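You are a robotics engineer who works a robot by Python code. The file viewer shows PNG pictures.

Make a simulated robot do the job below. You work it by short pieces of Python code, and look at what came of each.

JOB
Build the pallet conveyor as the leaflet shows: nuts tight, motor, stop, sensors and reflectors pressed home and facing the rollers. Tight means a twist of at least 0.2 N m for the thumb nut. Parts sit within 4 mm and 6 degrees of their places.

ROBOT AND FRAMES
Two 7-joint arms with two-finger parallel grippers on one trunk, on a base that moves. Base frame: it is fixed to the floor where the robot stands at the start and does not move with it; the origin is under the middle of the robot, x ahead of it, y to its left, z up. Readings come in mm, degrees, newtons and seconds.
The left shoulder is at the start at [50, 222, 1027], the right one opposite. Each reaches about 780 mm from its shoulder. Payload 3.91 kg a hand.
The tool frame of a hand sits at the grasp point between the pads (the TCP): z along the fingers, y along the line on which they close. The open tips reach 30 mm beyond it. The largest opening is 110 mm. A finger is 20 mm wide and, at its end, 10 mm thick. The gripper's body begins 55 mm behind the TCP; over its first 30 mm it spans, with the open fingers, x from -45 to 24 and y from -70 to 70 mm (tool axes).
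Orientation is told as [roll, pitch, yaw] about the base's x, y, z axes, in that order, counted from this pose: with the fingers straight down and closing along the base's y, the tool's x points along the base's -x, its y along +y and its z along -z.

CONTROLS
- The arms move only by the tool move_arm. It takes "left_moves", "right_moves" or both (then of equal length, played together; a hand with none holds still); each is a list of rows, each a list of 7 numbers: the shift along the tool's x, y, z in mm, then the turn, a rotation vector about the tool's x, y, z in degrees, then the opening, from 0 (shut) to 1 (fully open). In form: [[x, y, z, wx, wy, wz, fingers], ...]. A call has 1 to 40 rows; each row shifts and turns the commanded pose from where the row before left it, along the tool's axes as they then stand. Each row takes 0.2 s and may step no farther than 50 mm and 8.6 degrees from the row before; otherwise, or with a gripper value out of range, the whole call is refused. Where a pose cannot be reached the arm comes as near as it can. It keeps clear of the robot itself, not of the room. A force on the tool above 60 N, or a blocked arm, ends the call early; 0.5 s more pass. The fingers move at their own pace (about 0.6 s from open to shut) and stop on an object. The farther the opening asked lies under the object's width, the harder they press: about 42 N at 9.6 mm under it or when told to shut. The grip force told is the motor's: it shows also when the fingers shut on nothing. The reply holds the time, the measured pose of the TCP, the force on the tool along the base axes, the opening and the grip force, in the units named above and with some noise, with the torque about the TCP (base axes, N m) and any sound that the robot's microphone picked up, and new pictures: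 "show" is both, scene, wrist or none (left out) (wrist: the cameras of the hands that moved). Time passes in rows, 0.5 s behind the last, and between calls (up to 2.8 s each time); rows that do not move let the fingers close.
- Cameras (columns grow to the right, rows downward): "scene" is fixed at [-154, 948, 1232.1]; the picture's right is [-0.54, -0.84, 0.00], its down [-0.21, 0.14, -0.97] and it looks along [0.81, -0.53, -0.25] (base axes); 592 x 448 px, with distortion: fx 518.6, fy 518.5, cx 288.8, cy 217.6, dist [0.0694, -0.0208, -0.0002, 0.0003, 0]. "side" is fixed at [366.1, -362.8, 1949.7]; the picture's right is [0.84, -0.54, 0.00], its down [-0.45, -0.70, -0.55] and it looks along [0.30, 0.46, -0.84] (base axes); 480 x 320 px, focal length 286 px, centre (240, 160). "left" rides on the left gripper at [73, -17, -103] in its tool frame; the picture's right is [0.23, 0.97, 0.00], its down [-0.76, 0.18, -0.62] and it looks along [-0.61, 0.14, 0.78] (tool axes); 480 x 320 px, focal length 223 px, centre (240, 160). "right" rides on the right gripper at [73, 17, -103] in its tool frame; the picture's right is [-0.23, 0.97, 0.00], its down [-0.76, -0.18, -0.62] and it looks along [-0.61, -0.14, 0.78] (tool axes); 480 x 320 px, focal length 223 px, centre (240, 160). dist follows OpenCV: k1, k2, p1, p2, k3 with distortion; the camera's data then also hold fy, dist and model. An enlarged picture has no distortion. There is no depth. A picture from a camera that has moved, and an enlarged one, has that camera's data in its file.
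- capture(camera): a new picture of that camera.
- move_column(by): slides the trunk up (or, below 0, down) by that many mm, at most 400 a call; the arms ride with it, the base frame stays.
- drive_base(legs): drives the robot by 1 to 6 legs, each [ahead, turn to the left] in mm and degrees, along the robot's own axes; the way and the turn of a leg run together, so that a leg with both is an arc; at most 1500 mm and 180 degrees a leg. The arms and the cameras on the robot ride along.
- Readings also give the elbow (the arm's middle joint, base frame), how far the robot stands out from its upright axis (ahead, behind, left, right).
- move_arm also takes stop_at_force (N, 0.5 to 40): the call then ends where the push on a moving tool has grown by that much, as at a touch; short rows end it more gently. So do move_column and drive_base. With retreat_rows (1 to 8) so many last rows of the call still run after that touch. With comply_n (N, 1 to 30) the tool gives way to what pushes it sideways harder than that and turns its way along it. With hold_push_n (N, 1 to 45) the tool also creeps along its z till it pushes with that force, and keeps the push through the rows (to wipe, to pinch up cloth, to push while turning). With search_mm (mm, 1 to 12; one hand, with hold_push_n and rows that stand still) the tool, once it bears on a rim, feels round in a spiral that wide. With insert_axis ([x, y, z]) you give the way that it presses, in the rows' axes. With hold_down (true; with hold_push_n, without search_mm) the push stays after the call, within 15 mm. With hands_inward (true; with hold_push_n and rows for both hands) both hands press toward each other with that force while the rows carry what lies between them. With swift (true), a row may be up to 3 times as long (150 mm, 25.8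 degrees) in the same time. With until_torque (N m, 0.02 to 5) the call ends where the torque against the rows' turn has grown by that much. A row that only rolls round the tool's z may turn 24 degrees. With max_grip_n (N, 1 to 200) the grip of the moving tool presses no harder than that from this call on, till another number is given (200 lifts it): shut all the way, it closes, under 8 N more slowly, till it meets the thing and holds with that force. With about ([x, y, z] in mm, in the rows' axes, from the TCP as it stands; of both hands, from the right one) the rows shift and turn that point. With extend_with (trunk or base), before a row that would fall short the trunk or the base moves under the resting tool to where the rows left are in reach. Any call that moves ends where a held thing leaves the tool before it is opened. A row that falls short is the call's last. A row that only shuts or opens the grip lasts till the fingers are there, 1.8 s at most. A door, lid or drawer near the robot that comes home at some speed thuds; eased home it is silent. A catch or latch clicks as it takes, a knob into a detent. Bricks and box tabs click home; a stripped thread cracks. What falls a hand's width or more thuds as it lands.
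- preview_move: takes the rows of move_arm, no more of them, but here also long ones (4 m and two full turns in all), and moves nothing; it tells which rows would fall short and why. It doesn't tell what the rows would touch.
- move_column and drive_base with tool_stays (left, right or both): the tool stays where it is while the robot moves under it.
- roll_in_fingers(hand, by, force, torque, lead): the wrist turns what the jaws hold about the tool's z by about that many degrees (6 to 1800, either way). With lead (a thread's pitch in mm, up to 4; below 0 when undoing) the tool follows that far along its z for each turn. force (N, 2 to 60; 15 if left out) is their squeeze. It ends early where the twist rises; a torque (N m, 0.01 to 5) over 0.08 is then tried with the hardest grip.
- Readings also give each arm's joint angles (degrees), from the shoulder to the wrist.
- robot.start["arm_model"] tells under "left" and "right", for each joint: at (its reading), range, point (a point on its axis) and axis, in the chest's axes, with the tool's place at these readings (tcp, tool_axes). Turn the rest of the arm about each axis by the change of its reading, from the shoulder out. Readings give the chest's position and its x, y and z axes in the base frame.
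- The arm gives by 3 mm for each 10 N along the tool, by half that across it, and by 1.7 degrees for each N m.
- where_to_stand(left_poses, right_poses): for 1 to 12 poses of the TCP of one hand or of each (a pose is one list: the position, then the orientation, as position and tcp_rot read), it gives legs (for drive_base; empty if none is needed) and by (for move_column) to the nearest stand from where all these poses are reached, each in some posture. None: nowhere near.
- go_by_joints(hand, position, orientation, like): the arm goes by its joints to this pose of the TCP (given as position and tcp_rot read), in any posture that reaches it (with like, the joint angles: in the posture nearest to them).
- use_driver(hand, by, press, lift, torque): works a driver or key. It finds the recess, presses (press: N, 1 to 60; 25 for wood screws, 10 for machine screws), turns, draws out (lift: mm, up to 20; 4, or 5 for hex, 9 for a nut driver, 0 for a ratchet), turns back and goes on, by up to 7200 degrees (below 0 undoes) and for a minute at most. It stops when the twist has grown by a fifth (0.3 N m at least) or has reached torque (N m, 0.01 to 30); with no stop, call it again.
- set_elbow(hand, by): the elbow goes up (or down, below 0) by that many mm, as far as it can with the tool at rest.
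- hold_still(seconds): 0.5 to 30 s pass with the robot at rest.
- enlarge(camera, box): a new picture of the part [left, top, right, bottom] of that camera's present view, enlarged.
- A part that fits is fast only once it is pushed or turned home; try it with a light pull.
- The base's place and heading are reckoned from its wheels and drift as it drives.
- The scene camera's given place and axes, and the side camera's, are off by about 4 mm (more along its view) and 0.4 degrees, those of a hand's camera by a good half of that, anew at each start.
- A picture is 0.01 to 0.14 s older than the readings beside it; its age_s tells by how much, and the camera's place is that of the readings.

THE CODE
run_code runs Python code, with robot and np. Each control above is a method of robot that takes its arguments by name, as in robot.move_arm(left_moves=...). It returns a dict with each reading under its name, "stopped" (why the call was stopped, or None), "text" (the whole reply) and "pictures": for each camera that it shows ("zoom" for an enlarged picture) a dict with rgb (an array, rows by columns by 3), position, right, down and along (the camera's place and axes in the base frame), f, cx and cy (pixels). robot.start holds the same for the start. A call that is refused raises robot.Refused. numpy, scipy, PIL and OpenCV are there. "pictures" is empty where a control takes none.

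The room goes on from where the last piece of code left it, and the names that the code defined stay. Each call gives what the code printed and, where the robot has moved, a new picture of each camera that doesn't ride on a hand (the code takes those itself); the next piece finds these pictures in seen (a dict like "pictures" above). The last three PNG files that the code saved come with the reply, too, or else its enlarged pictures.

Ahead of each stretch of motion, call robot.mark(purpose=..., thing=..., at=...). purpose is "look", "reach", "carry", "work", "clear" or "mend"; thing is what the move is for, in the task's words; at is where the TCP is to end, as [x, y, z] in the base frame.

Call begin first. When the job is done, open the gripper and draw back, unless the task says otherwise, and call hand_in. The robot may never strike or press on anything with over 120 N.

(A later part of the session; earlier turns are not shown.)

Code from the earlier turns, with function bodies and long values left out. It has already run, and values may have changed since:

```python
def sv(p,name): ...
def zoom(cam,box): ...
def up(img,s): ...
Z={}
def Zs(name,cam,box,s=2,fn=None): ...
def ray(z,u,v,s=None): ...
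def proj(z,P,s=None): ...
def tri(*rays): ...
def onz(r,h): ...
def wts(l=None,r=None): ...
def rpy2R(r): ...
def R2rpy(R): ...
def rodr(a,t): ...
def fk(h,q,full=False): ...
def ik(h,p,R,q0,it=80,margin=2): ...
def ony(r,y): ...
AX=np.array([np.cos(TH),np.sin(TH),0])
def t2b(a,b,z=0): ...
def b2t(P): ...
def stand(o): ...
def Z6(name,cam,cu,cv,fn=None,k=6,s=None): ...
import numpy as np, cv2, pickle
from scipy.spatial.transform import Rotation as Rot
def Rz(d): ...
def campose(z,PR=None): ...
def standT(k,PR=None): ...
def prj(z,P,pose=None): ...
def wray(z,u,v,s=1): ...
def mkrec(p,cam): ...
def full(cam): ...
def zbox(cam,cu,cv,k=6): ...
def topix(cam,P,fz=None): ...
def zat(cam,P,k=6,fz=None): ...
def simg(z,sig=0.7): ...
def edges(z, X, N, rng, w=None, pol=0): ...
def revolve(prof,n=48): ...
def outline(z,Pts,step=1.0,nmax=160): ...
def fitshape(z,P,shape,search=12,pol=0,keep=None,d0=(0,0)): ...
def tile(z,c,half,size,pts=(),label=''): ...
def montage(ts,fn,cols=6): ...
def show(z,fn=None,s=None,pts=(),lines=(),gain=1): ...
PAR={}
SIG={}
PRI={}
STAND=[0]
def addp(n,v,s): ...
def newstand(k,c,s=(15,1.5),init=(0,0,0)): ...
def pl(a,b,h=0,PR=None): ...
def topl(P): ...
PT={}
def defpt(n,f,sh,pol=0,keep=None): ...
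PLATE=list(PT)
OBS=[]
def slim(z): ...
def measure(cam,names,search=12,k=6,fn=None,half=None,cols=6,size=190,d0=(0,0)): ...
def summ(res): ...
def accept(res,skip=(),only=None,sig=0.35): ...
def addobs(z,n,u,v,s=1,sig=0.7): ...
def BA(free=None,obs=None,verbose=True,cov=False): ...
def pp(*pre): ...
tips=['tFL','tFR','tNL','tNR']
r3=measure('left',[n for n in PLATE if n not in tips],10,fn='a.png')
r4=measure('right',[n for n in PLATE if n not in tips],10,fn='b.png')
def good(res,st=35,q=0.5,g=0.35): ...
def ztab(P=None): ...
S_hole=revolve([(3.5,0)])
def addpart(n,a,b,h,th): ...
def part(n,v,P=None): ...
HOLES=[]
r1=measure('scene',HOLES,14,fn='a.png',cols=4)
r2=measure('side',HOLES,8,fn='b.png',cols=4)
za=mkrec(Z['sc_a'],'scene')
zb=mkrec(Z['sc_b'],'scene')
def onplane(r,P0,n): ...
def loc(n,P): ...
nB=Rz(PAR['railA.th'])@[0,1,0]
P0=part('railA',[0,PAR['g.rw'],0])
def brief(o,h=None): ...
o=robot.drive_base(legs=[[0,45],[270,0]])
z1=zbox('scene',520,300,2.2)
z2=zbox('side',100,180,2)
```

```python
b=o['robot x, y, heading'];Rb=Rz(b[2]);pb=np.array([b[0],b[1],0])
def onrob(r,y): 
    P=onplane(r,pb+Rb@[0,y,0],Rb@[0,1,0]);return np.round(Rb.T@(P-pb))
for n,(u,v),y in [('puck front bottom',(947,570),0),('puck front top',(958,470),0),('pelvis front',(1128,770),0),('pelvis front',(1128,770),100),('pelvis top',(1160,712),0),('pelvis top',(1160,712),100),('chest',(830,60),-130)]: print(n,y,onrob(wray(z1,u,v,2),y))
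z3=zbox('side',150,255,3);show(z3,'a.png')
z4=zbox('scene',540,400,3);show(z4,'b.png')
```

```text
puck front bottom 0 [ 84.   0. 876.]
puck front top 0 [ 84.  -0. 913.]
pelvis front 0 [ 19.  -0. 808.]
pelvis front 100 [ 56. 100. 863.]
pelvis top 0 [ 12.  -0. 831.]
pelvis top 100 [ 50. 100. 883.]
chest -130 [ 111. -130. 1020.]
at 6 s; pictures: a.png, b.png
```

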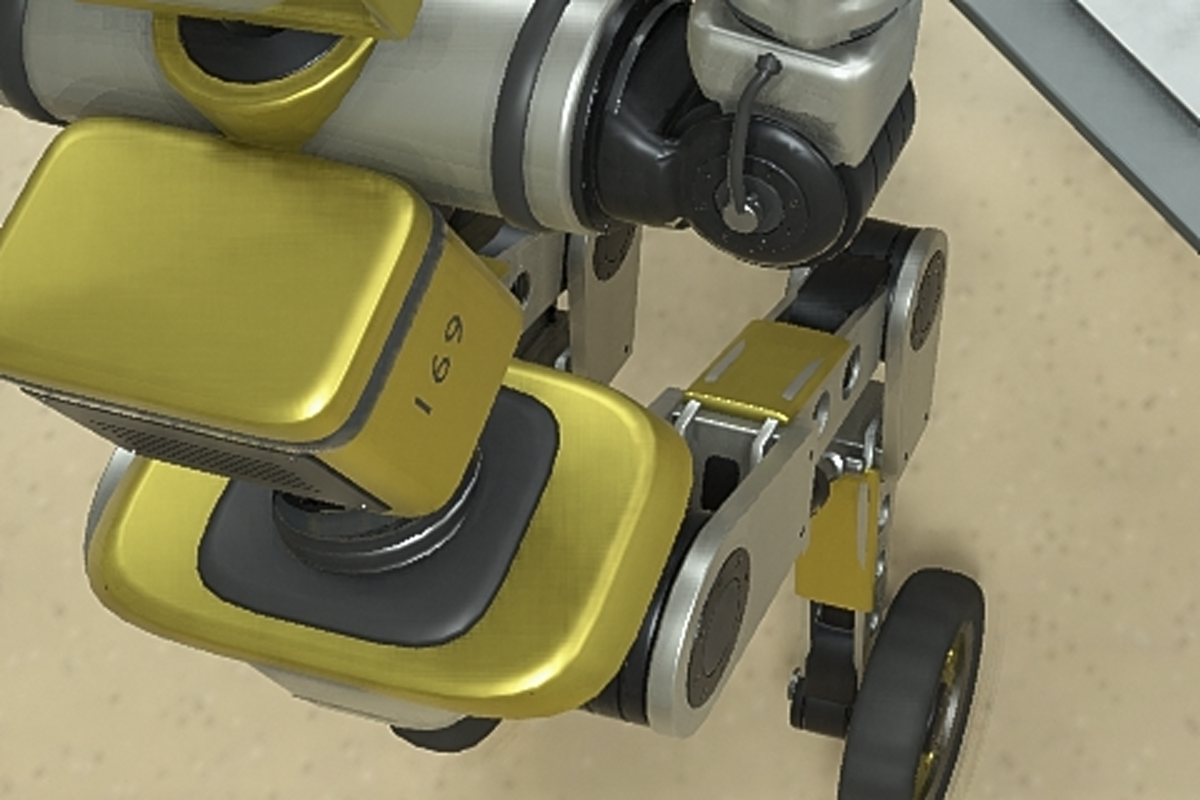

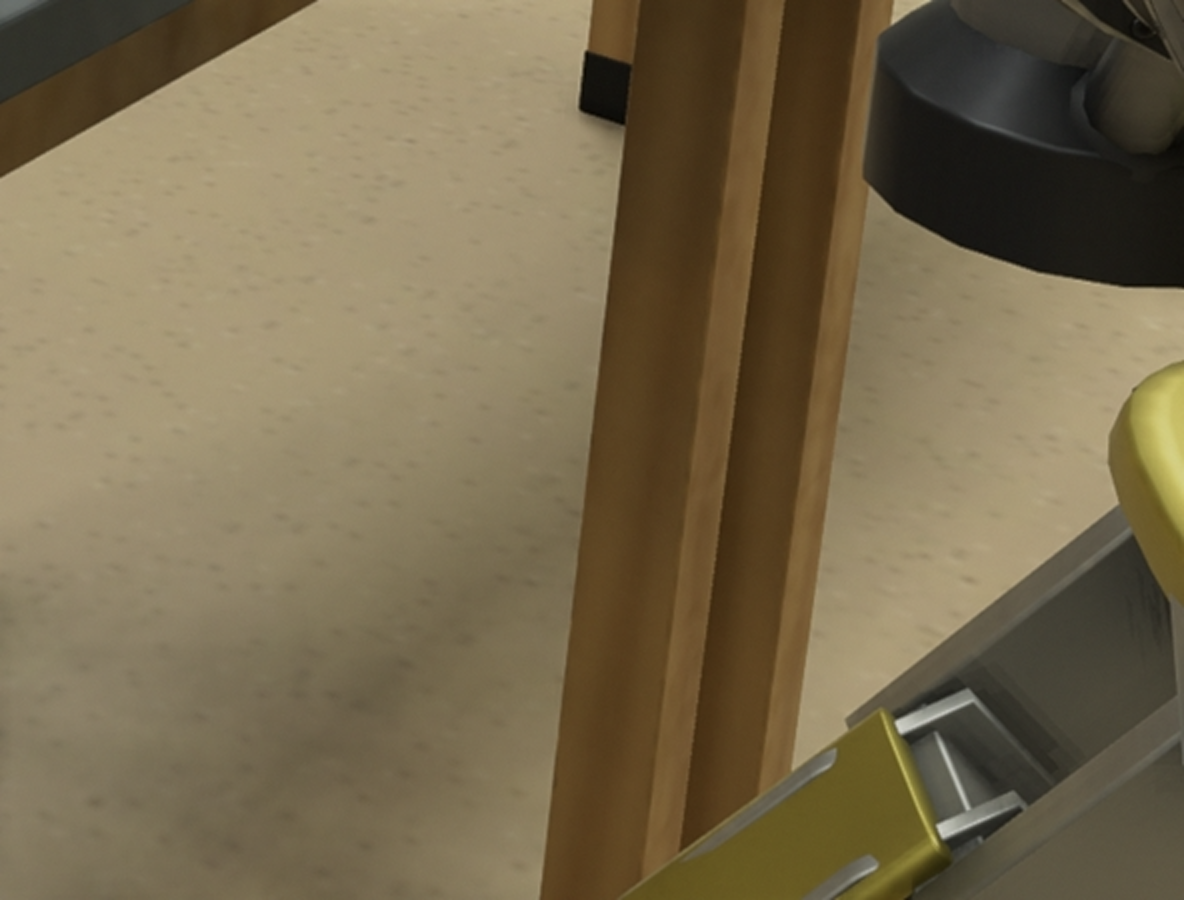

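```python
def rob(P): return Rb.T@(P-pb)
def symm(a,b_,z=z3,s=2.5):
    ra,rb=wray(z,*a,s),wray(z,*b_,s)
    for h in np.arange(0,1400,2.):
        A,B=rob(onz(ra,h)),rob(onz(rb,h))
        if A[1]+B[1]<0: print(np.round(A),np.round(B));break
symm((100,590),(560,705)); symm((205,590),(450,640)); symm((0,365),(335,425));symm((85,125),(415,195))
for n,(u,v) in dict(hip=(718,625),knee=(928,295),wheel=(945,705),thigh1=(685,395),thigh2=(850,340),pelvFR=(685,440)).items():
    print(n,[onrob(wray(z3,u,v,2.5),y) for y in (-130,-160,-190,-220,-250)])
print('left knee',[onrob(wray(z3,612,250,2.5),y) for y in (70,100,130)])
for n,(u,v) in dict(thighL=(885,712),thighL2=(950,858),pelv=(1110,450)).items():
    print(n,[onrob(wray(z4,u,v,2),y) for y in (-190,-130,-100,0,60,100,130,190)])
```

```text
[-170.  127.  760.] [-174. -128.  760.]
[-161.   66.  776.] [-158.  -67.  776.]
[-116.   76. 1016.] [-111.  -77. 1016.]
[ -15.   79. 1040.] [ -16.  -80. 1040.]
hip [array([ -94., -130.,  526.]), array([-107., -160.,  637.]), array([-120., -190.,  747.]), array([-134., -220.,  857.]), array([-147., -250.,  967.])]
knee [array([ 214., -130.,  225.]), array([ 177., -160.,  358.]), array([ 140., -190.,  492.]), array([ 103., -220.,  625.]), array([  65., -250.,  758.])]
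wheel [array([  -9., -130., -371.]), array([ -29., -160., -191.]), array([ -49., -190.,  -12.]), array([ -69., -220.,  168.]), array([ -89., -250.,  347.])]
thigh1 [array([ -10., -130.,  741.]), array([ -30., -160.,  834.]), array([ -50., -190.,  928.]), array([ -70., -220., 1021.]), array([ -90., -250., 1114.])]
thigh2 [array([ 117., -130.,  425.]), array([  87., -160.,  543.]), array([  57., -190.,  661.]), array([  27., -220.,  779.]), array([  -2., -250.,  896.])]
pelvFR [array([ -28., -130.,  714.]), array([ -47., -160.,  809.]), array([ -65., -190.,  905.]), array([ -84., -220., 1000.]), array([-102., -250., 1096.])]
left knee [array([152.,  70., 397.]), array([173., 100., 318.]), array([195., 130., 239.])]
thighL [array([   2., -190.,  604.]), array([  21., -130.,  643.]), array([  31., -100.,  663.]), array([ 62.,  -0., 728.]), array([ 81.,  60., 767.]), array([ 93., 100., 794.]), array([103., 130., 813.]), array([122., 190., 852.])]
thighL2 [array([ -23., -190.,  554.]), array([  -3., -130.,  596.]), array([   8., -100.,  617.]), array([ 42.,  -0., 688.]), array([ 62.,  60., 730.]), array([ 76., 100., 758.]), array([ 86., 130., 780.]), array([106., 190., 822.])]
pelv [array([ -51., -190.,  704.]), array([ -29., -130.,  737.]), array([ -18., -100.,  754.]), array([ 19.,  -0., 809.]), array([ 41.,  60., 842.]), array([ 56., 100., 864.]), array([ 67., 130., 880.]), array([ 90., 190., 913.])]
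at 6 s; pictures: none, as the robot has not moved
```

```python
robot.mark(purpose='reach',thing='far side rail',at=[1000,593,900])
o=robot.move_column(by=75,tool_stays='both');brief(o)
b=o['robot x, y, heading'];print(topl([b[0],b[1],862]))
o=robot.drive_base(legs=[[152,-30],[0,-57]]);brief(o)
b=o['robot x, y, heading'];print(topl([b[0],b[1],862]),b[2]-PAR['pl.th'])
newstand(1,b[:2])
show(full('left'),'a.png',pts=[np.array([PT[n](PAR) for n in PLATE])]);show(full('right'),'b.png',pts=[np.array([PT[n](PAR) for n in PLATE])])
```

```text
t=8.1 stop=None
 left p=[273.0, 457.8, 1208.1] r=[-0.3, 0.0, 45.5] F=[0.0, 0.1, 0.0] T=[-0.01, 0.01, 0.01] gap=110.0 gf=0.0
    q=[148.9, 38.3, -93.5, 109.4, -34.4, 104.2, -102.7] elbow=[34.4, 596.2, 1307.4]
 right p=[510.9, 432.6, 1224.5] r=[0.0, -0.1, 45.3] F=[1.0, -1.0, -0.3] T=[0.01, 0.05, -0.01] gap=110.0 gf=0.1
    q=[148.2, 12.8, -117.0, 72.0, -34.4, 100.8, -129.4] elbow=[529.1, 154.8, 1347.8]
 base=[184.2, 193.1, 45.6] chest=[186.9, 191.0, 1100.1]
[-464.506    9.387   -0.148]
t=15.6 stop=stopped in leg 2: the robot was blocked (the scanner: something stands in the base's way); the commanded pose is now the measured one
 left p=[590.4, 322.9, 1208.3] r=[-0.1, 0.0, -15.0] F=[0.0, 0.6, -0.2] T=[0.0, 0.0, 0.02] gap=110.0 gf=0.0
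    q=[148.9, 38.3, -93.4, 109.4, -34.4, 104.3, -102.7] elbow=[588.1, 600.0, 1310.4]
 right p=[685.4, 105.0, 1226.2] r=[0.2, 0.0, -15.1] F=[-0.1, -0.2, -0.9] T=[0.01, -0.01, 0.01] gap=110.0 gf=0.1
    q=[148.2, 12.7, -116.8, 71.8, -34.4, 101.0, -129.4] elbow=[451.0, -48.1, 1342.2]
 base=[318.8, 267.5, -15.1] chest=[316.2, 266.3, 1098.6]
 >> stops so far: 1
 >> stopped in leg 2: the robot was blocked (the scanner: something stands in the base's way); the commanded pose is now the measured one
[-317.581   54.835   -0.148] -26.843377044602853
at 16 s; pictures: scene, side, a.png, b.png
```

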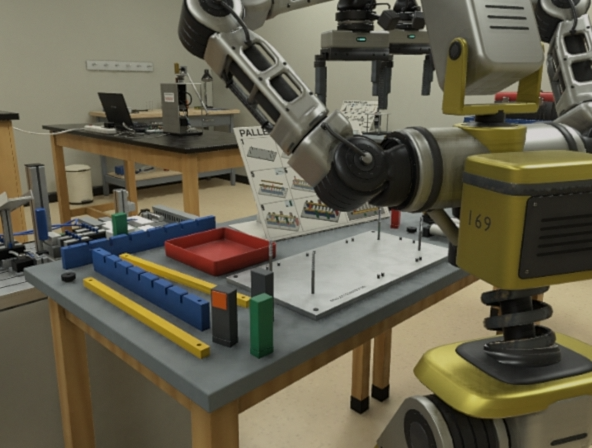

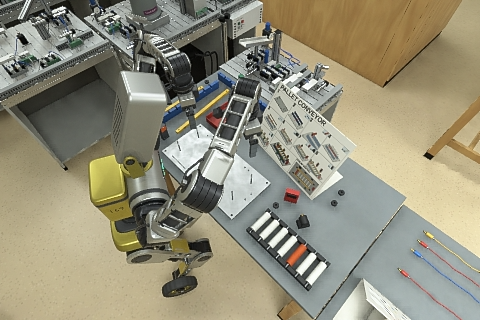

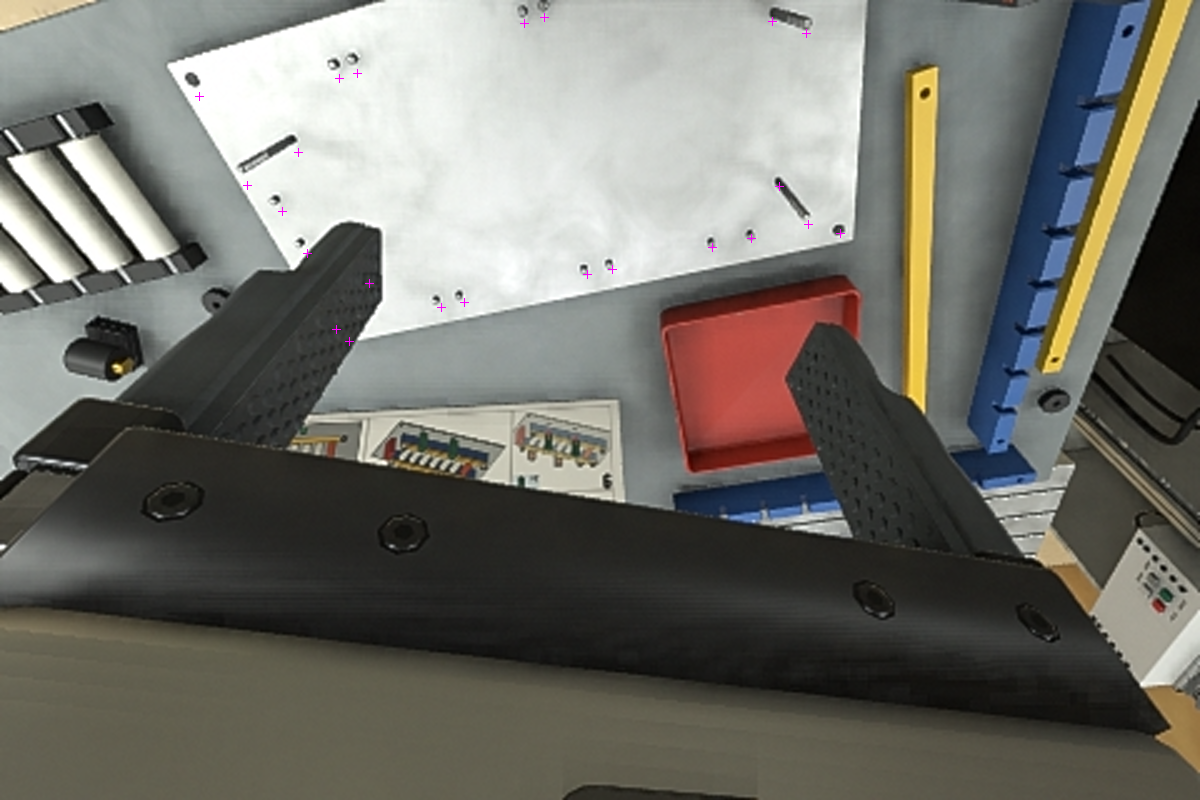

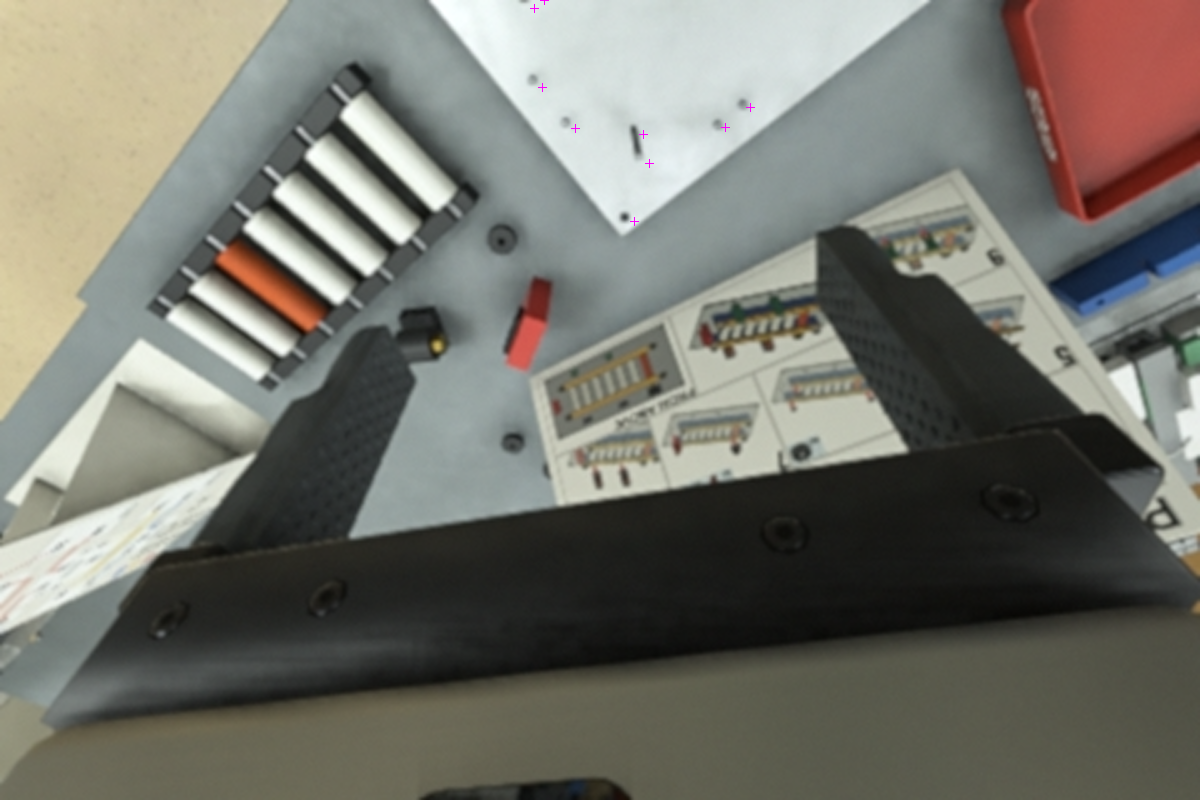

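```python
PL2=[n for n in PLATE if n not in tips]
def reloc(cams,names=None,search=30,fn=None,k1=2.5):
    names=names or PL2;S='S%d'%STAND[0]
    tmp=[]
    for cam in cams:
        r=measure(cam,names,int(search*k1/6),k=k1)
        for n in good(r,st=25,q=0.4,g=0.9): tmp.append(dict(z=slim(r[n]['z']),n=n,uv=r[n]['uv'],sig=1.0,vid=r[n]['vid'],mmpp=r[n]['mmpp']))
    BA([S+'.x',S+'.y',S+'.th'],tmp,verbose=False);BA([S+'.x',S+'.y',S+'.th'],tmp);pp(S)
    out={}
    for i,cam in enumerate(cams):
        out[cam]=measure(cam,names,6,fn=fn[i] if fn else None)
    return out
rr=reloc(['left','right'],search=45,fn=['a.png','b.png'])
def w2b(P,R=None):
    Rs,ts=standT(STAND[0]);p=Rs.T@(np.asarray(P,float)-ts)
    return p if R is None else (p,Rs.T@R)
def b2w(P,R=None):
    Rs,ts=standT(STAND[0]);p=Rs@np.asarray(P,float)+ts
    return p if R is None else (p,Rs@R)
def stand2(o_):
    if o_['legs'] is None: return None
    x,y,h=o['robot x, y, heading']
    for a,t in o_['legs']:
        x+=a*np.cos(np.radians(h));y+=a*np.sin(np.radians(h));h+=t
    return o_['legs'],np.round(topl(b2w([x,y,0]))[:2]),round(h-11.7),o_['by']
for da in (0,-20,-40,-60):
    P=w2b(pl(414.5+da,237,38));print(da,stand2(robot.where_to_stand(left_poses=[list(P)+[0,0,-78]])))
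show(zbox('scene',480,360,2.5),'c.png')
```

```text
view (7, 'left') n 16 med mm 0.39 mean px [-0.33  0.47] worst scrNR 1.13
view (8, 'right') n 6 med mm 3.18 mean px [ 1.08 -4.02] worst s2a 3.49
S1.x=6.93(0.18) S1.y=-3.17(0.43) S1.z=0.00(0.00) S1.th=0.83(0.06)
0 ([[0.0, -45.0], [-106.1, 0.0], [0.0, -15.0]], array([-346.,  151.]), -87, 0.0)
-20 ([[0.0, -45.0], [-106.1, 0.0], [0.0, -15.0]], array([-346.,  151.]), -87, 0.0)
-40 ([], array([-311.,   50.]), -27, 0.0)
-60 ([], array([-311.,   50.]), -27, 0.0)
at 16 s; pictures: scene, side, a.png, b.png, c.png
```

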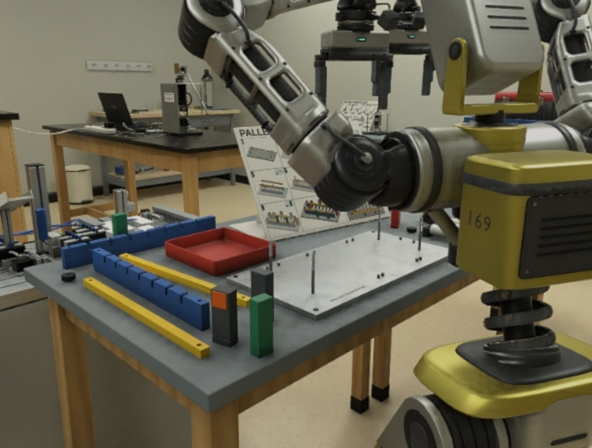

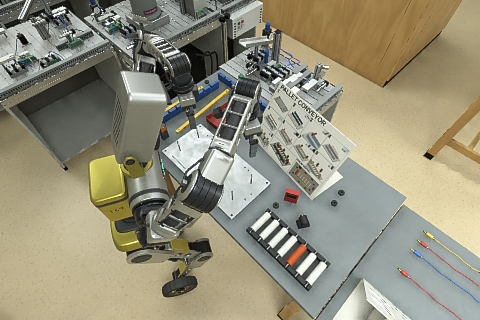

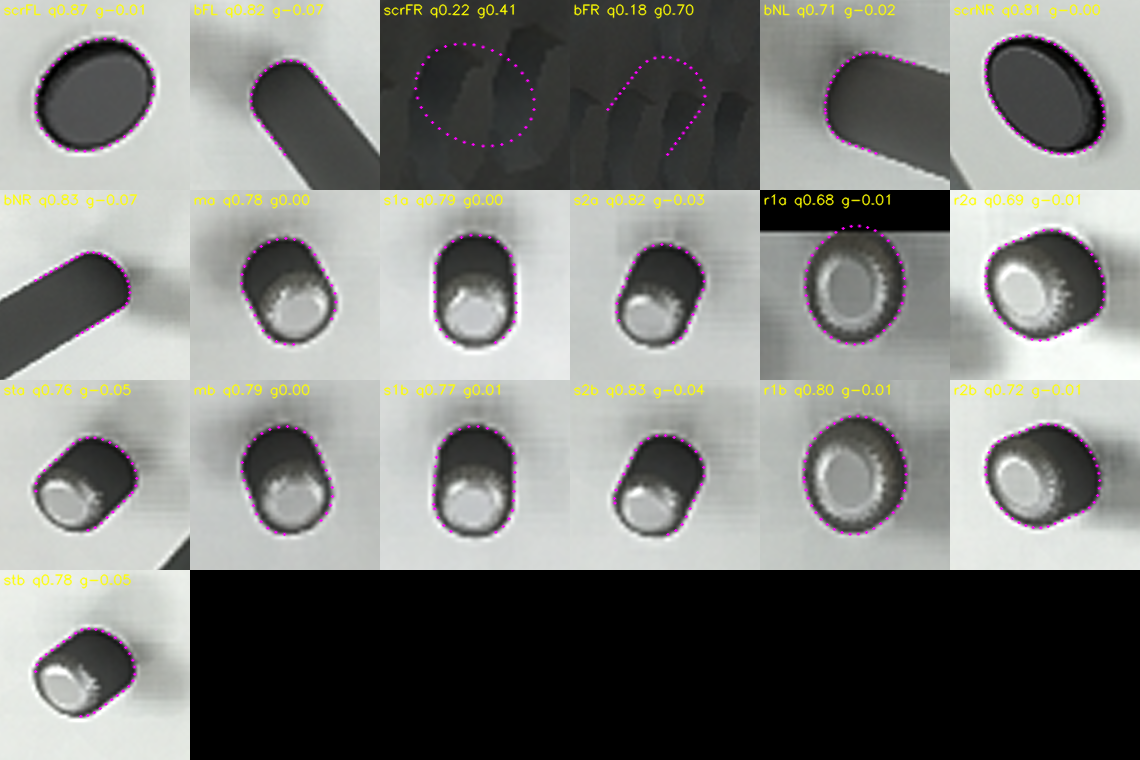

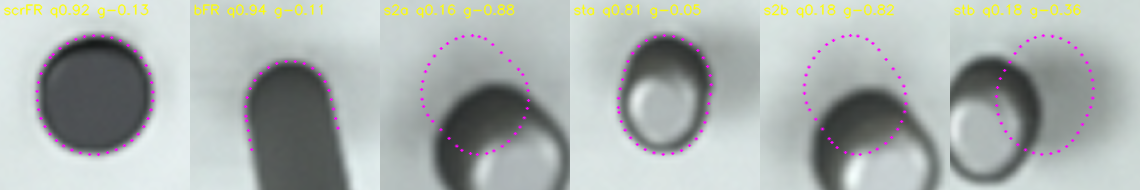

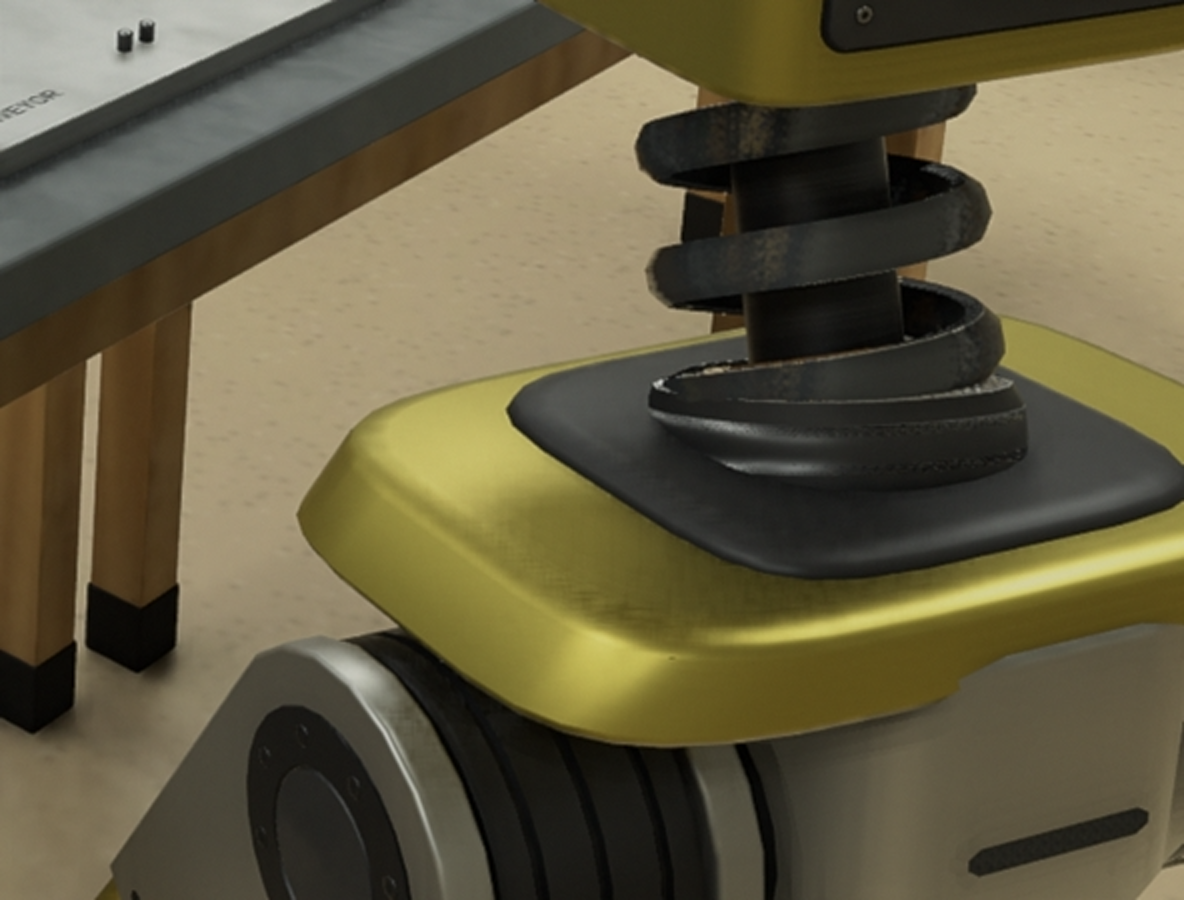

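```python
accept(rr['left'],only=[n for n in good(rr['left']) if n!='r1a'])
r4=measure('right',PL2,18,fn='a.png');accept(r4,only=good(r4,st=25))
BA();pp('left','right','S1','pl')
r5=measure('left',HOLES,12,fn='b.png');summ(r5)
from scipy.spatial.transform import Slerp
def cur(o,h): return np.array(o[h+'_position'],float),rpy2R(o[h+'_tcp_rot'])
def mkrows(p0,R0_,wps,vmax=45.,wmax=8.0,g0=None):
    # wps: list of (p,R,g); straight segments
    rows=[];p,R=np.array(p0,float),R0_;gp=g0
    for (p1,R1,g) in wps:
        p1=np.array(p1,float);rv=Rot.from_matrix(R.T@R1).as_rotvec(degrees=True)
        n=int(max(1,np.ceil(np.linalg.norm(p1-p)/vmax-1e-6),np.ceil(np.linalg.norm(rv)/wmax-1e-6)))
        dp=(p1-p)/n
        for i in range(n):
            rows.append(list(map(float,np.r_[R.T@dp,rv/n,g])));R=R@Rot.from_rotvec(rv/n,degrees=True).as_matrix()
        p=p1
    return rows
def Rpl(yaw,tilt=0,tdir=0):
    # yaw relative to the plate; fingers lean by tilt toward plate direction tdir
    R=rpy2R([0,0,PAR['pl.th']+yaw]);ax=Rz(PAR['pl.th']+tdir)@np.array([0,-1.,0])
    return Rot.from_rotvec(ax*tilt,degrees=True).as_matrix()@R
p0,Rc=cur(o,'left')
for tilt in (0,3,5,7):
    Rg=Rpl(-90,tilt,0);Pg=part('railB',[0,0,48])
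    w=[w2b(Pg+[0,0,70]-15*AX,Rg)+(0.3,),w2b(Pg,Rg)+(0.3,)]
    r=robot.preview_move(left_moves=mkrows(p0,Rc,w));print(tilt,r['text'])
```

```text
view (-1, 'scene') n 22 med mm 0.19 mean px [-0.15 -0.01] worst railB_prB 0.66
view (1, 'scene') n 18 med mm 0.09 mean px [-0.01  0.03] worst scrNR 0.25
view (2, 'side') n 20 med mm 0.12 mean px [0. 0.] worst scrFR 0.20
view (3, 'left') n 9 med mm 0.30 mean px [ 0.11 -0.17] worst bFL 0.65
view (4, 'right') n 12 med mm 0.15 mean px [-0.03  0.12] worst scrNR 0.27
view (5, 'scene') n 8 med mm 0.05 mean px [ 0.13 -0.02] worst barBp 0.15
view (6, 'side') n 6 med mm 0.07 mean px [-0.01 -0.01] worst railAp 0.14
view (9, 'left') n 16 med mm 0.09 mean px [-0.06  0.1 ] worst s2b 0.29
view (11, 'right') n 6 med mm 1.35 mean px [ 0.78 -3.92] worst s2a 1.65
left.tx=-1.12(1.32) left.rx=0.23(0.05) left.ty=1.05(1.32) left.ry=0.05(0.08) left.tz=0.02(1.77) left.rz=-0.15(0.10)
right.tx=-0.12(1.34) right.rx=-0.05(0.06) right.ty=-1.31(1.34) right.ry=-0.15(0.08) right.tz=-0.90(1.79) right.rz=-0.06(0.10)
S1.x=6.52(0.84) S1.y=-1.51(0.93) S1.z=0.43(0.26) S1.th=0.68(0.04)
pl.x=640.78(1.63) pl.y=278.73(1.55) pl.z=861.73(1.81) pl.th=11.72(0.12)
railAp d [0.2 0.8] mm [0.1  0.35] grow -0.13 rms 0.06 q 0.90 st 64
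railAm d [2.8 0.3] mm [0.73 0.07] grow -0.06 rms 0.05 q 0.87 st 71
railBp d [0.5 0.8] mm [0.22 0.37] grow -0.13 rms 0.07 q 0.87 st 65
railBm d [ 7.9 -5.9] mm [ 3.79 -2.83] grow 0.00 rms 0.48 q 0.36 st 0
barAp d [1.3 0.8] mm [0.54 0.34] grow 0.10 rms 0.08 q 0.83 st 81
barBp d [11.5 -4.9] mm [ 5.18 -2.22] grow 0.21 rms 0.41 q 0.36 st 0
barBm d [ 1.5 -0. ] mm [ 0.45 -0.01] grow 0.17 rms 0.07 q 0.68 st 70
0 left hand would fall short: row 7, 8, 9, 10, 11, 12, 13, 14 (row 7: joint 7 at its end (1 is at the shoulder); short by 28.0 mm and 3.0 degrees; another posture of the arm reaches the last pose; with extend_with the robot looks for a place from which the rows are in reach)
3 left hand would fall short: row 7, 8, 9, 10, 11, 12, 13, 14 (row 7: joint 6, 7 at its end (1 is at the shoulder); short by 24.0 mm and 3.0 degrees; another posture of the arm reaches the last pose; with extend_with the robot looks for a place from which the rows are in reach)
5 left hand would fall short: row 7, 8, 9, 10, 11, 12, 13, 14 (row 7: joint 6, 7 at its end (1 is at the shoulder); short by 23.0 mm and 3.0 degrees; another posture of the arm reaches the last pose; with extend_with the robot looks for a place from which the rows are in reach)
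7 left hand would fall short: row 7, 8, 9, 10, 11, 12, 13, 14 (row 7: joint 6, 7 at its end (1 is at the shoulder); short by 22.0 mm and 3.0 degrees; another posture of the arm reaches the last pose; with extend_with the robot looks for a place from which the rows are in reach)
at 16 s; pictures: scene, side, a.png, b.png
```

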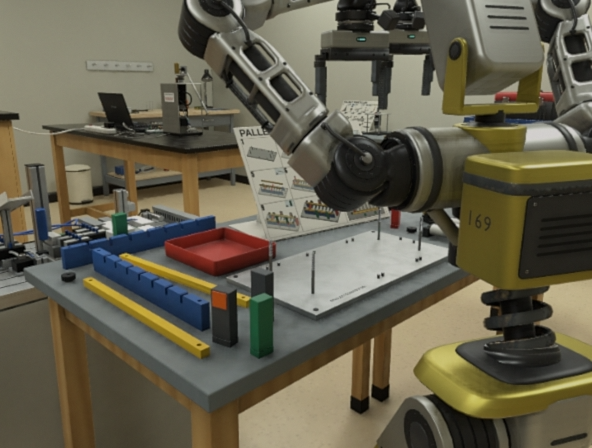

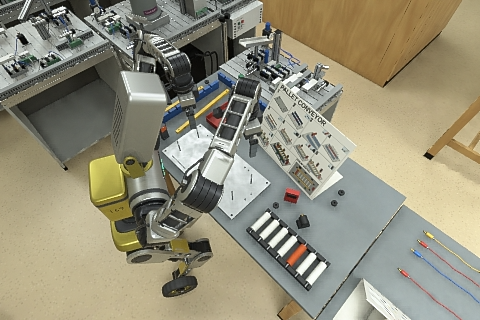

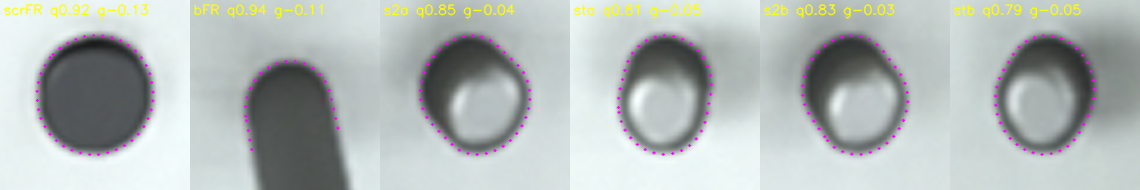

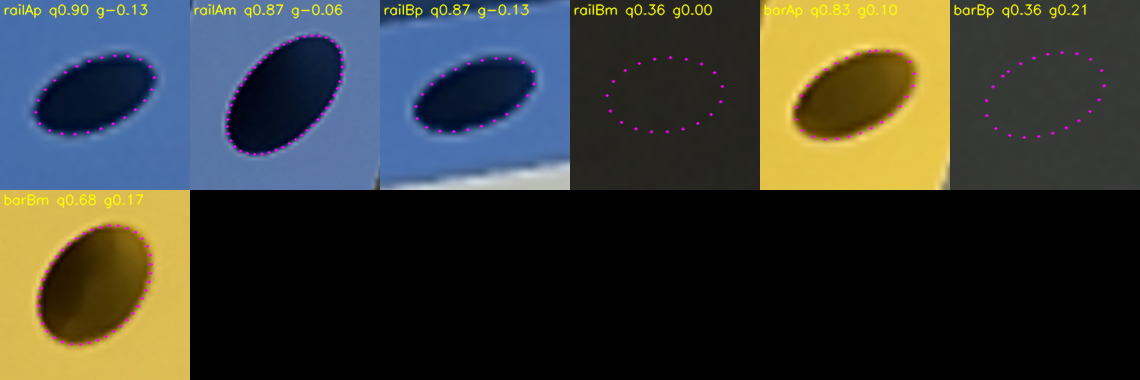

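```python
def campose(z,PR=None):
    PR=PR or PAR
    c=z['cam'];R=z['R0'];p=z['p0']
    t=np.array([PR[c+'.tx'],PR[c+'.ty'],PR[c+'.tz']]);w=np.array([PR[c+'.rx'],PR[c+'.ry'],PR[c+'.rz']])
    if c in('left','right'):
        v=VIEW.get(vkey(z))
        if v:
            t=t+[PR[v+'.tx'],PR[v+'.ty'],PR[v+'.tz']];w=w+[PR[v+'.rx'],PR[v+'.ry'],PR[v+'.rz']]
    p=p+R@t;a=np.linalg.norm(w)
    if a>0:R=R@rodr(w/a,np.radians(a))
    if c in('left','right'):
        Rs,ts=standT(z['stand'],PR);p=Rs@p+ts;R=Rs@R
    return p,R
VIEW={}
def vkey(z): return (z['cam'],z['stand'])+tuple(z['p0'])+tuple(z['R0'][0])
def regviews():
    for o_ in OBS:
        z=o_['z']
        if z['cam'] in('left','right') and vkey(z) not in VIEW:
            v='V%d'%len(VIEW);VIEW[vkey(z)]=v
            for a in 'xyz':addp(v+'.t'+a,0,0.6);addp(v+'.r'+a,0,0.08)
accept(r5,only=['railAp','railAm','railBp','barAp','barBm'])
regviews();BA();pp('left','right','S1','pl','V0','V1','V2','V3')
for tilt in (0,3,5,7):
    Rg=Rpl(90,tilt,0);Pg=part('railB',[0,0,48])
    w=[w2b(Pg+[0,0,70]-15*AX,Rg)+(0.3,),w2b(Pg,Rg)+(0.3,)]
    r=robot.preview_move(left_moves=mkrows(p0,Rc,w));print(tilt,r['text'])
```

```text
view (-1, 'scene') n 22 med mm 0.19 mean px [-0.14 -0.02] worst railB_prB 0.68
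view (1, 'scene') n 18 med mm 0.09 mean px [-0.01  0.02] worst scrNR 0.23
view (2, 'side') n 20 med mm 0.07 mean px [-0. -0.] worst scrFR 0.15
view (3, 'left') n 9 med mm 0.05 mean px [ 0.   -0.01] worst scrNR 0.10
view (4, 'right') n 12 med mm 0.03 mean px [-0.    0.01] worst scrFR 0.11
view (5, 'scene') n 8 med mm 0.07 mean px [ 0.13 -0.01] worst barBp 0.15
view (6, 'side') n 6 med mm 0.06 mean px [0.01 0.  ] worst railBp 0.09
view (9, 'left') n 16 med mm 0.04 mean px [-0.01 -0.  ] worst bNR 0.07
view (11, 'right') n 6 med mm 0.04 mean px [-0.   -0.01] worst s2a 0.05
view (12, 'left') n 5 med mm 0.03 mean px [0.03 0.02] worst railBp 0.05
left.tx=0.31(1.36) left.rx=0.09(0.07) left.ty=0.15(1.35) left.ry=-0.13(0.10) left.tz=-0.21(1.80) left.rz=-0.07(0.11)
right.tx=-0.86(1.37) right.rx=0.12(0.09) right.ty=-0.12(1.36) right.ry=-0.04(0.10) right.tz=0.30(1.81) right.rz=-0.13(0.11)
S1.x=6.02(1.12) S1.y=-2.26(1.24) S1.z=-0.01(0.28) S1.th=0.86(0.09)
pl.x=640.74(1.65) pl.y=278.51(1.59) pl.z=862.05(1.83) pl.th=11.75(0.12)
V0.tx=0.17(0.55) V0.rx=0.04(0.06) V0.ty=-0.39(0.55) V0.ry=0.04(0.07) V0.tz=0.04(0.51) V0.rz=0.03(0.06)
V1.tx=-0.07(0.55) V1.rx=-0.03(0.07) V1.ty=0.42(0.54) V1.ry=-0.01(0.07) V1.tz=-0.04(0.52) V1.rz=0.01(0.07)
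V2.tx=-0.14(0.56) V2.rx=-0.03(0.06) V2.ty=0.41(0.55) V2.ry=-0.05(0.06) V2.tz=-0.04(0.51) V2.rz=-0.04(0.07)
V3.tx=-0.00(0.56) V3.rx=0.05(0.07) V3.ty=-0.44(0.54) V3.ry=0.00(0.07) V3.tz=0.05(0.52) V3.rz=-0.02(0.07)
0 left hand would fall short: row 17 (row 17: the arm is stretched; short by 8.0 mm and 0.0 degrees; another posture of the arm reaches the last pose; with extend_with the robot looks for a place from which the rows are in reach)
3 every row is in reach
5 every row is in reach
7 every row is in reach
at 16 s; pictures: scene, side
```

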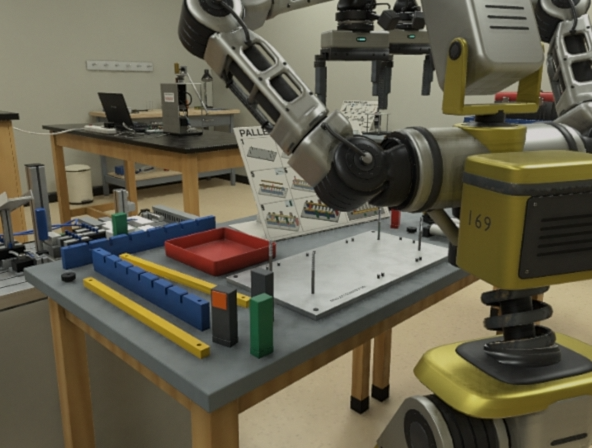

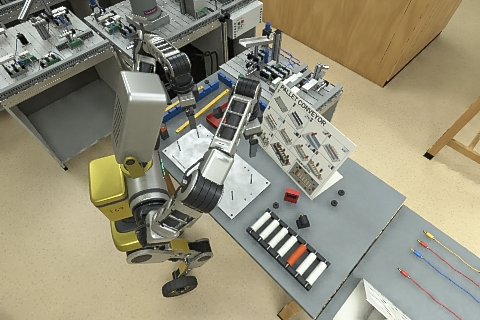

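```python
ST={'o':o}
GRIP={'left':1.0,'right':1.0}
def pose(h): return b2w(*cur(ST['o'],h))
def dense(p0,Rs,wps,blend):
    Ps=[np.array(p0,float)]+[np.array(w[0],float) for w in wps];Rl=[Rs]
    for w in wps:Rl.append(Rl[-1] if w[1] is None else w[1])
    sl=Slerp(np.arange(len(Ps)),Rot.from_matrix(np.array(Rl)))
    u=np.linspace(0,len(Ps)-1,(len(Ps)-1)*100+1);Ps=np.array(Ps)
    P=np.stack([np.interp(u,np.arange(len(Ps)),Ps[:,k]) for k in range(3)],1)
    for i in range(1,len(Ps)-1):
        la,lb=np.linalg.norm(Ps[i]-Ps[i-1]),np.linalg.norm(Ps[i+1]-Ps[i]);bl=blend[i-1] if np.ndim(blend) else blend
        if min(la,lb)<1 or bl<=0:continue
        fa,fb=min(.48,bl/la),min(.48,bl/lb);A=Ps[i]+(Ps[i-1]-Ps[i])*fa;B=Ps[i]+(Ps[i+1]-Ps[i])*fb
        m=(u>i-fa)&(u<i+fb);t=np.where(u[m]<i,.5*(u[m]-i+fa)/fa,.5+.5*(u[m]-i)/fb)[:,None]
        P[m]=(1-t)**2*A+2*t*(1-t)*Ps[i]+t*t*B
    return u,P,sl
def plan(h,wps,g=None,v=45.,w=8.,blend=40,n=None,ease=True,gat=0.0,start=None):
    p0,Rs=start or pose(h);u,P,sl=dense(p0,Rs,wps,blend);RR=sl(u)
    rv=(RR[:-1].inv()*RR[1:]).as_rotvec(degrees=True)
    vs=np.array([v[min(int(x),len(v)-1)] for x in u[:-1]]) if np.ndim(v) else v
    c=np.r_[0,np.cumsum(np.maximum(np.linalg.norm(np.diff(P,axis=0),axis=1)/vs,np.linalg.norm(rv,axis=1)/w)+1e-9)]
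    def wt(n):
        x=np.ones(n)
        if ease and n>=4:x[0]=.55;x[-1]=.4;x[-2]=.8
        return x
    if n is None:
        n=1
        while wt(n).sum()<c[-1]-1e-3:n+=1
    s=np.cumsum(wt(n));s=s/s[-1]*c[-1];uu=np.minimum(np.interp(s,c,u),u[-1])
    Pk=np.stack([np.interp(uu,u,P[:,k]) for k in range(3)],1);Rk=sl(uu).as_matrix()
    rows=[];p,R=p0,Rs
    for i in range(n):
        gi=GRIP[h] if (g is None or uu[i]<gat) else g
        rows.append([float(x) for x in np.r_[R.T@(Pk[i]-p),Rot.from_matrix(R.T@Rk[i]).as_rotvec(degrees=True),gi]]);p,R=Pk[i],Rk[i]
    return rows
def run(left=None,right=None,quiet=False,**kw):
    a={}
    if left is not None:a['left_moves']=left;GRIP['left']=left[-1][6]
    if right is not None:a['right_moves']=right;GRIP['right']=right[-1][6]
    o_=robot.move_arm(**a,**kw);ST['o']=o_
    if not quiet:
        hs=[h for h in('left','right') if h+'_moves' in a];brief(o_,hs[0] if len(hs)==1 else None)
        for h in hs:where(h)
    return o_
def where(h):
    p,R=pose(h);print('   plate coords',h,np.round(topl(p),2),'rpy',np.round(R2rpy(Rz(-PAR['pl.th'])@R),2))
def prev(h,rows):
    t=robot.preview_move(**{h+'_moves':rows})['text']
    if 'every row is in reach' not in t: print('PREVIEW:',t);return False
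    return True
def go(h,wps,g=None,kw={},check=True,quiet=False,**k):
    rows=plan(h,wps,g,**k)
    if check and not prev(h,rows): raise RuntimeError('not in reach')
    return run(**{h:rows},quiet=quiet,**kw)
def mark(purpose,thing,P): robot.mark(purpose=purpose,thing=thing,at=[float(round(x,1)) for x in w2b(P)])
def still(h,n,g=None): return [[0,0,0,0,0,0,GRIP[h] if g is None else g] for _ in range(n)]
Rg=Rpl(90,5,0);Pg=part('railB',[0,0,46]);Ph=Pg-Rg[:,2]*62
mark('reach','far side rail',Pg)
o=go('left',[(pl(330,237,150),Rg),(Ph,None)],g=0.32)
z=full('left');show(z,'a.png',pts=[np.array([PT[n](PAR) for n in HOLES])],lines=[[part('railB',[x,y,45]) for x,y in((-191,-7.9),(191,-7.9),(191,7.9),(-191,7.9),(-191,-7.9))]])
```

```text
t=19.6 stop=None
 left p=[993.5, 584.1, 956.6] r=[-4.8, 0.2, 100.9] F=[-0.7, -0.4, 0.0] T=[-0.02, 0.02, -0.01] gap=34.9 gf=0.1
    q=[105.4, 42.2, -121.1, 36.2, -67.9, 82.8, -73.6] elbow=[687.5, 590.8, 1151.2]
 base=[318.8, 267.5, -15.1] chest=[316.2, 266.3, 1098.1]
 >> left joints allow a turn about the tool's z of: [100.0, -250.0]
 >> stops so far: 1
   plate coords left [410.34 234.84  94.55] rpy [-4.8   0.2  90.02]
at 20 s; pictures: scene, side, a.png
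```

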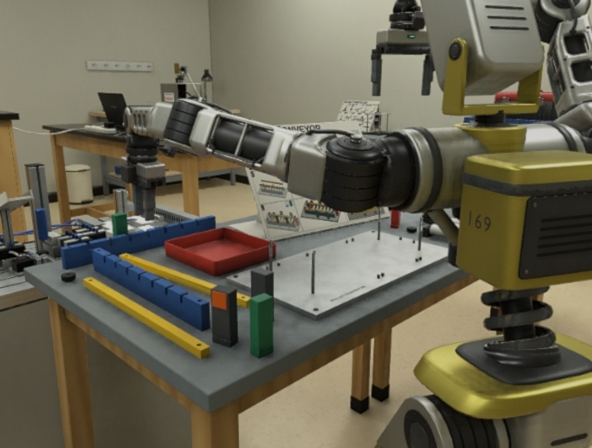

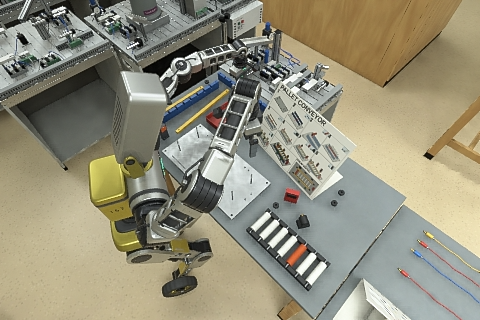

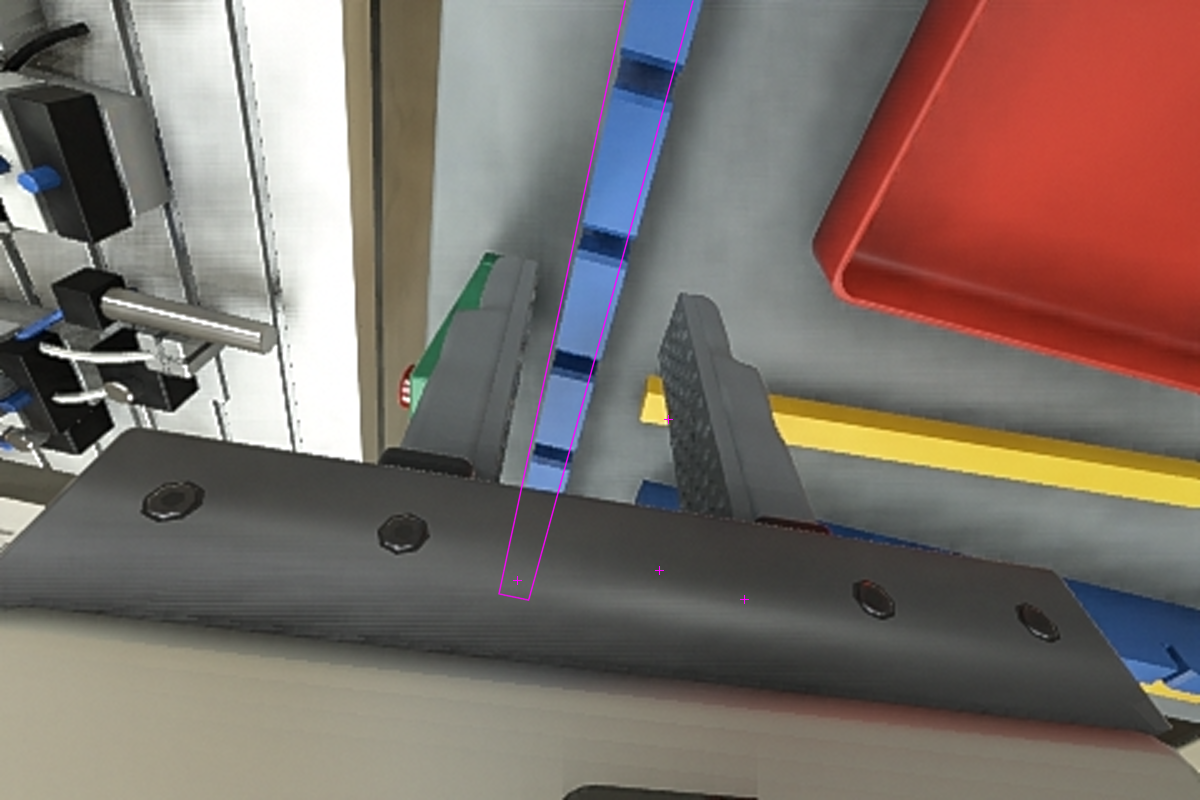

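```python
def camtool(h):
    z=full(h);p,R=cur(ST['o'],h);return R.T@(z['p0']-p),Rot.from_matrix(R.T@z['R0']).as_rotvec(degrees=True)
print(camtool('left'),camtool('right'))
def fitlines(zs,fn,x0,sig,rngs=(12,6,3,2,2),step=1.5,minst=4,draw=None,cols=3,ts=400,verbose=True):
    # fn(x,z)-> array (n,2,3) of segments ; zs pictures
    x=np.array(x0,float);x0=x.copy();sig=np.array(sig,float);poses=[campose(z) for z in zs]
    def samp(x,z,idx,t):
        S=np.asarray(fn(x,z),float);return S[idx,0]*(1-t[:,None])+S[idx,1]*t[:,None]
    for rng in rngs:
        data=[]
        for z,ps in zip(zs,poses):
            S=np.asarray(fn(x,z),float);H,W=z['rgb'].shape[:2]
            if len(S)==0:continue
            idx=[];t=[]
            for i,(A,B) in enumerate(S):
                n=max(1,int(np.linalg.norm(B-A)/step));idx+=[i]*n;t+=list((np.arange(n)+.5)/n)
            idx=np.array(idx);t=np.array(t);P=samp(x,z,idx,t);X=prj(z,P,ps);D=S[idx,1]-S[idx,0];X2=prj(z,P+0.01*D/np.linalg.norm(D,axis=1)[:,None],ps)
            Tn=X2-X;Tn/=np.linalg.norm(Tn,axis=1)[:,None]+1e-12;N=np.stack([Tn[:,1],-Tn[:,0]],1);dep=((P-ps[0])@ps[1])[:,2]
            ok=(X[:,0]>4)&(X[:,0]<W-4)&(X[:,1]>4)&(X[:,1]<H-4)&(dep>10)
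            if z['cam'] in('left','right'): ok&=~bodymask(z,X)
            if ok.sum()==0:continue
            idx,t,X,N,dep=idx[ok],t[ok],X[ok],N[ok],dep[ok];off,st=edges(z,X,N,rng);ok=st>minst
            if ok.sum()==0:continue
            data.append((z,ps,idx[ok],t[ok],(X+off[:,None]*N)[ok],N[ok],np.minimum(st[ok]/12,1),dep[ok]/z['f']))
        def res(x): return np.concatenate([((prj(z,samp(x,z,i,t),ps)-Xo)*N).sum(1) for z,ps,i,t,Xo,N,w,m in data])
        w0=np.concatenate([d[6] for d in data]);mm=np.concatenate([d[7] for d in data])
        for it in range(4):
            r=res(x);J=np.stack([(res(x+1e-3*np.eye(len(x))[j])-r)/1e-3 for j in range(len(x))],1)
            c=max(rng/4,0.5)*(2 if it==0 else 1);w=w0/(1+(r/c)**2)/1.5**2
            Hh=J.T@(J*w[:,None])+np.diag(1/sig**2);x=x-np.linalg.solve(Hh,J.T@(w*r)+(x-x0)/sig**2)
    r=res(x);sd=np.sqrt(np.diag(np.linalg.inv(Hh)))
    if verbose:print('fit',np.round(x,2),'sd',np.round(sd,2),'n',len(r),'inl %.2f'%(np.abs(r)<1).mean(),'med mm %.3f'%np.median(np.abs(r)*mm))
    if draw:
        ims=[]
        for z in zs:
            im=show(z,s=ts/z['rgb'].shape[1],lines=np.asarray(fn(x,z)));ims.append(cv2.copyMakeBorder(im,0,int(ts*.77)-im.shape[0],0,0,cv2.BORDER_CONSTANT))
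        montage(ims,draw,cols)
    return x
def bodymask(z,X):
    u=(X[:,0]-z['cx'])/z['f']*223.1+240;v=(X[:,1]-z['cy'])/z['f']*223.1+160
    if z['cam']=='right':u=480-u
    return v>171+(u-50)*0.153-4
SL=np.arange(-3,4)*45.27
def railsegs(top=True,slots=True,ends=False,h=45,w=7.9):
    S=[];e=[-191.1]+[c+s*5.8 for c in SL for s in(-1,1)]+[191.1]
    for a,b in zip(e[::2],e[1::2]):
        for y in(-w,w):S.append([[a+1,y,h],[b-1,y,h]])
    if slots:
        for c in e[1:-1]:S.append([[c,-w+1,h],[c,w-1,h]])
    if ends:
        for c in(e[0],e[-1]):S.append([[c,-w+1,h],[c,w-1,h]])
    return np.array(S,float)
RS=railsegs()
def fB(x,z): return (RS*[1,x[4]/7.9,1]+[x[0],x[1],x[3]])@Rz(PAR['railB.th']+x[2]).T+part('railB',[0,0,0])
zs=[zat('left',part('railB',[x,0,45]),4) for x in(-50,-10,40,90)]
x=fitlines(zs,fB,[0,0,0,0,7.9],[3,3,1,2,.1],rngs=(14,8,4,2,2),draw='a.png',cols=2,ts=600)
```

```text
(array([  73.092,  -15.596, -102.4  ]), array([-32.521, -25.804,  73.731])) (array([  72.183,   17.321, -103.496]), array([-27.333, -34.55 ,  98.769]))
fit [ 1.47  1.92  0.01 -5.76  8.47] sd [0.12 0.02 0.03 0.18 0.02] n 284 inl 0.97 med mm 0.030
at 20 s; pictures: a.png
```

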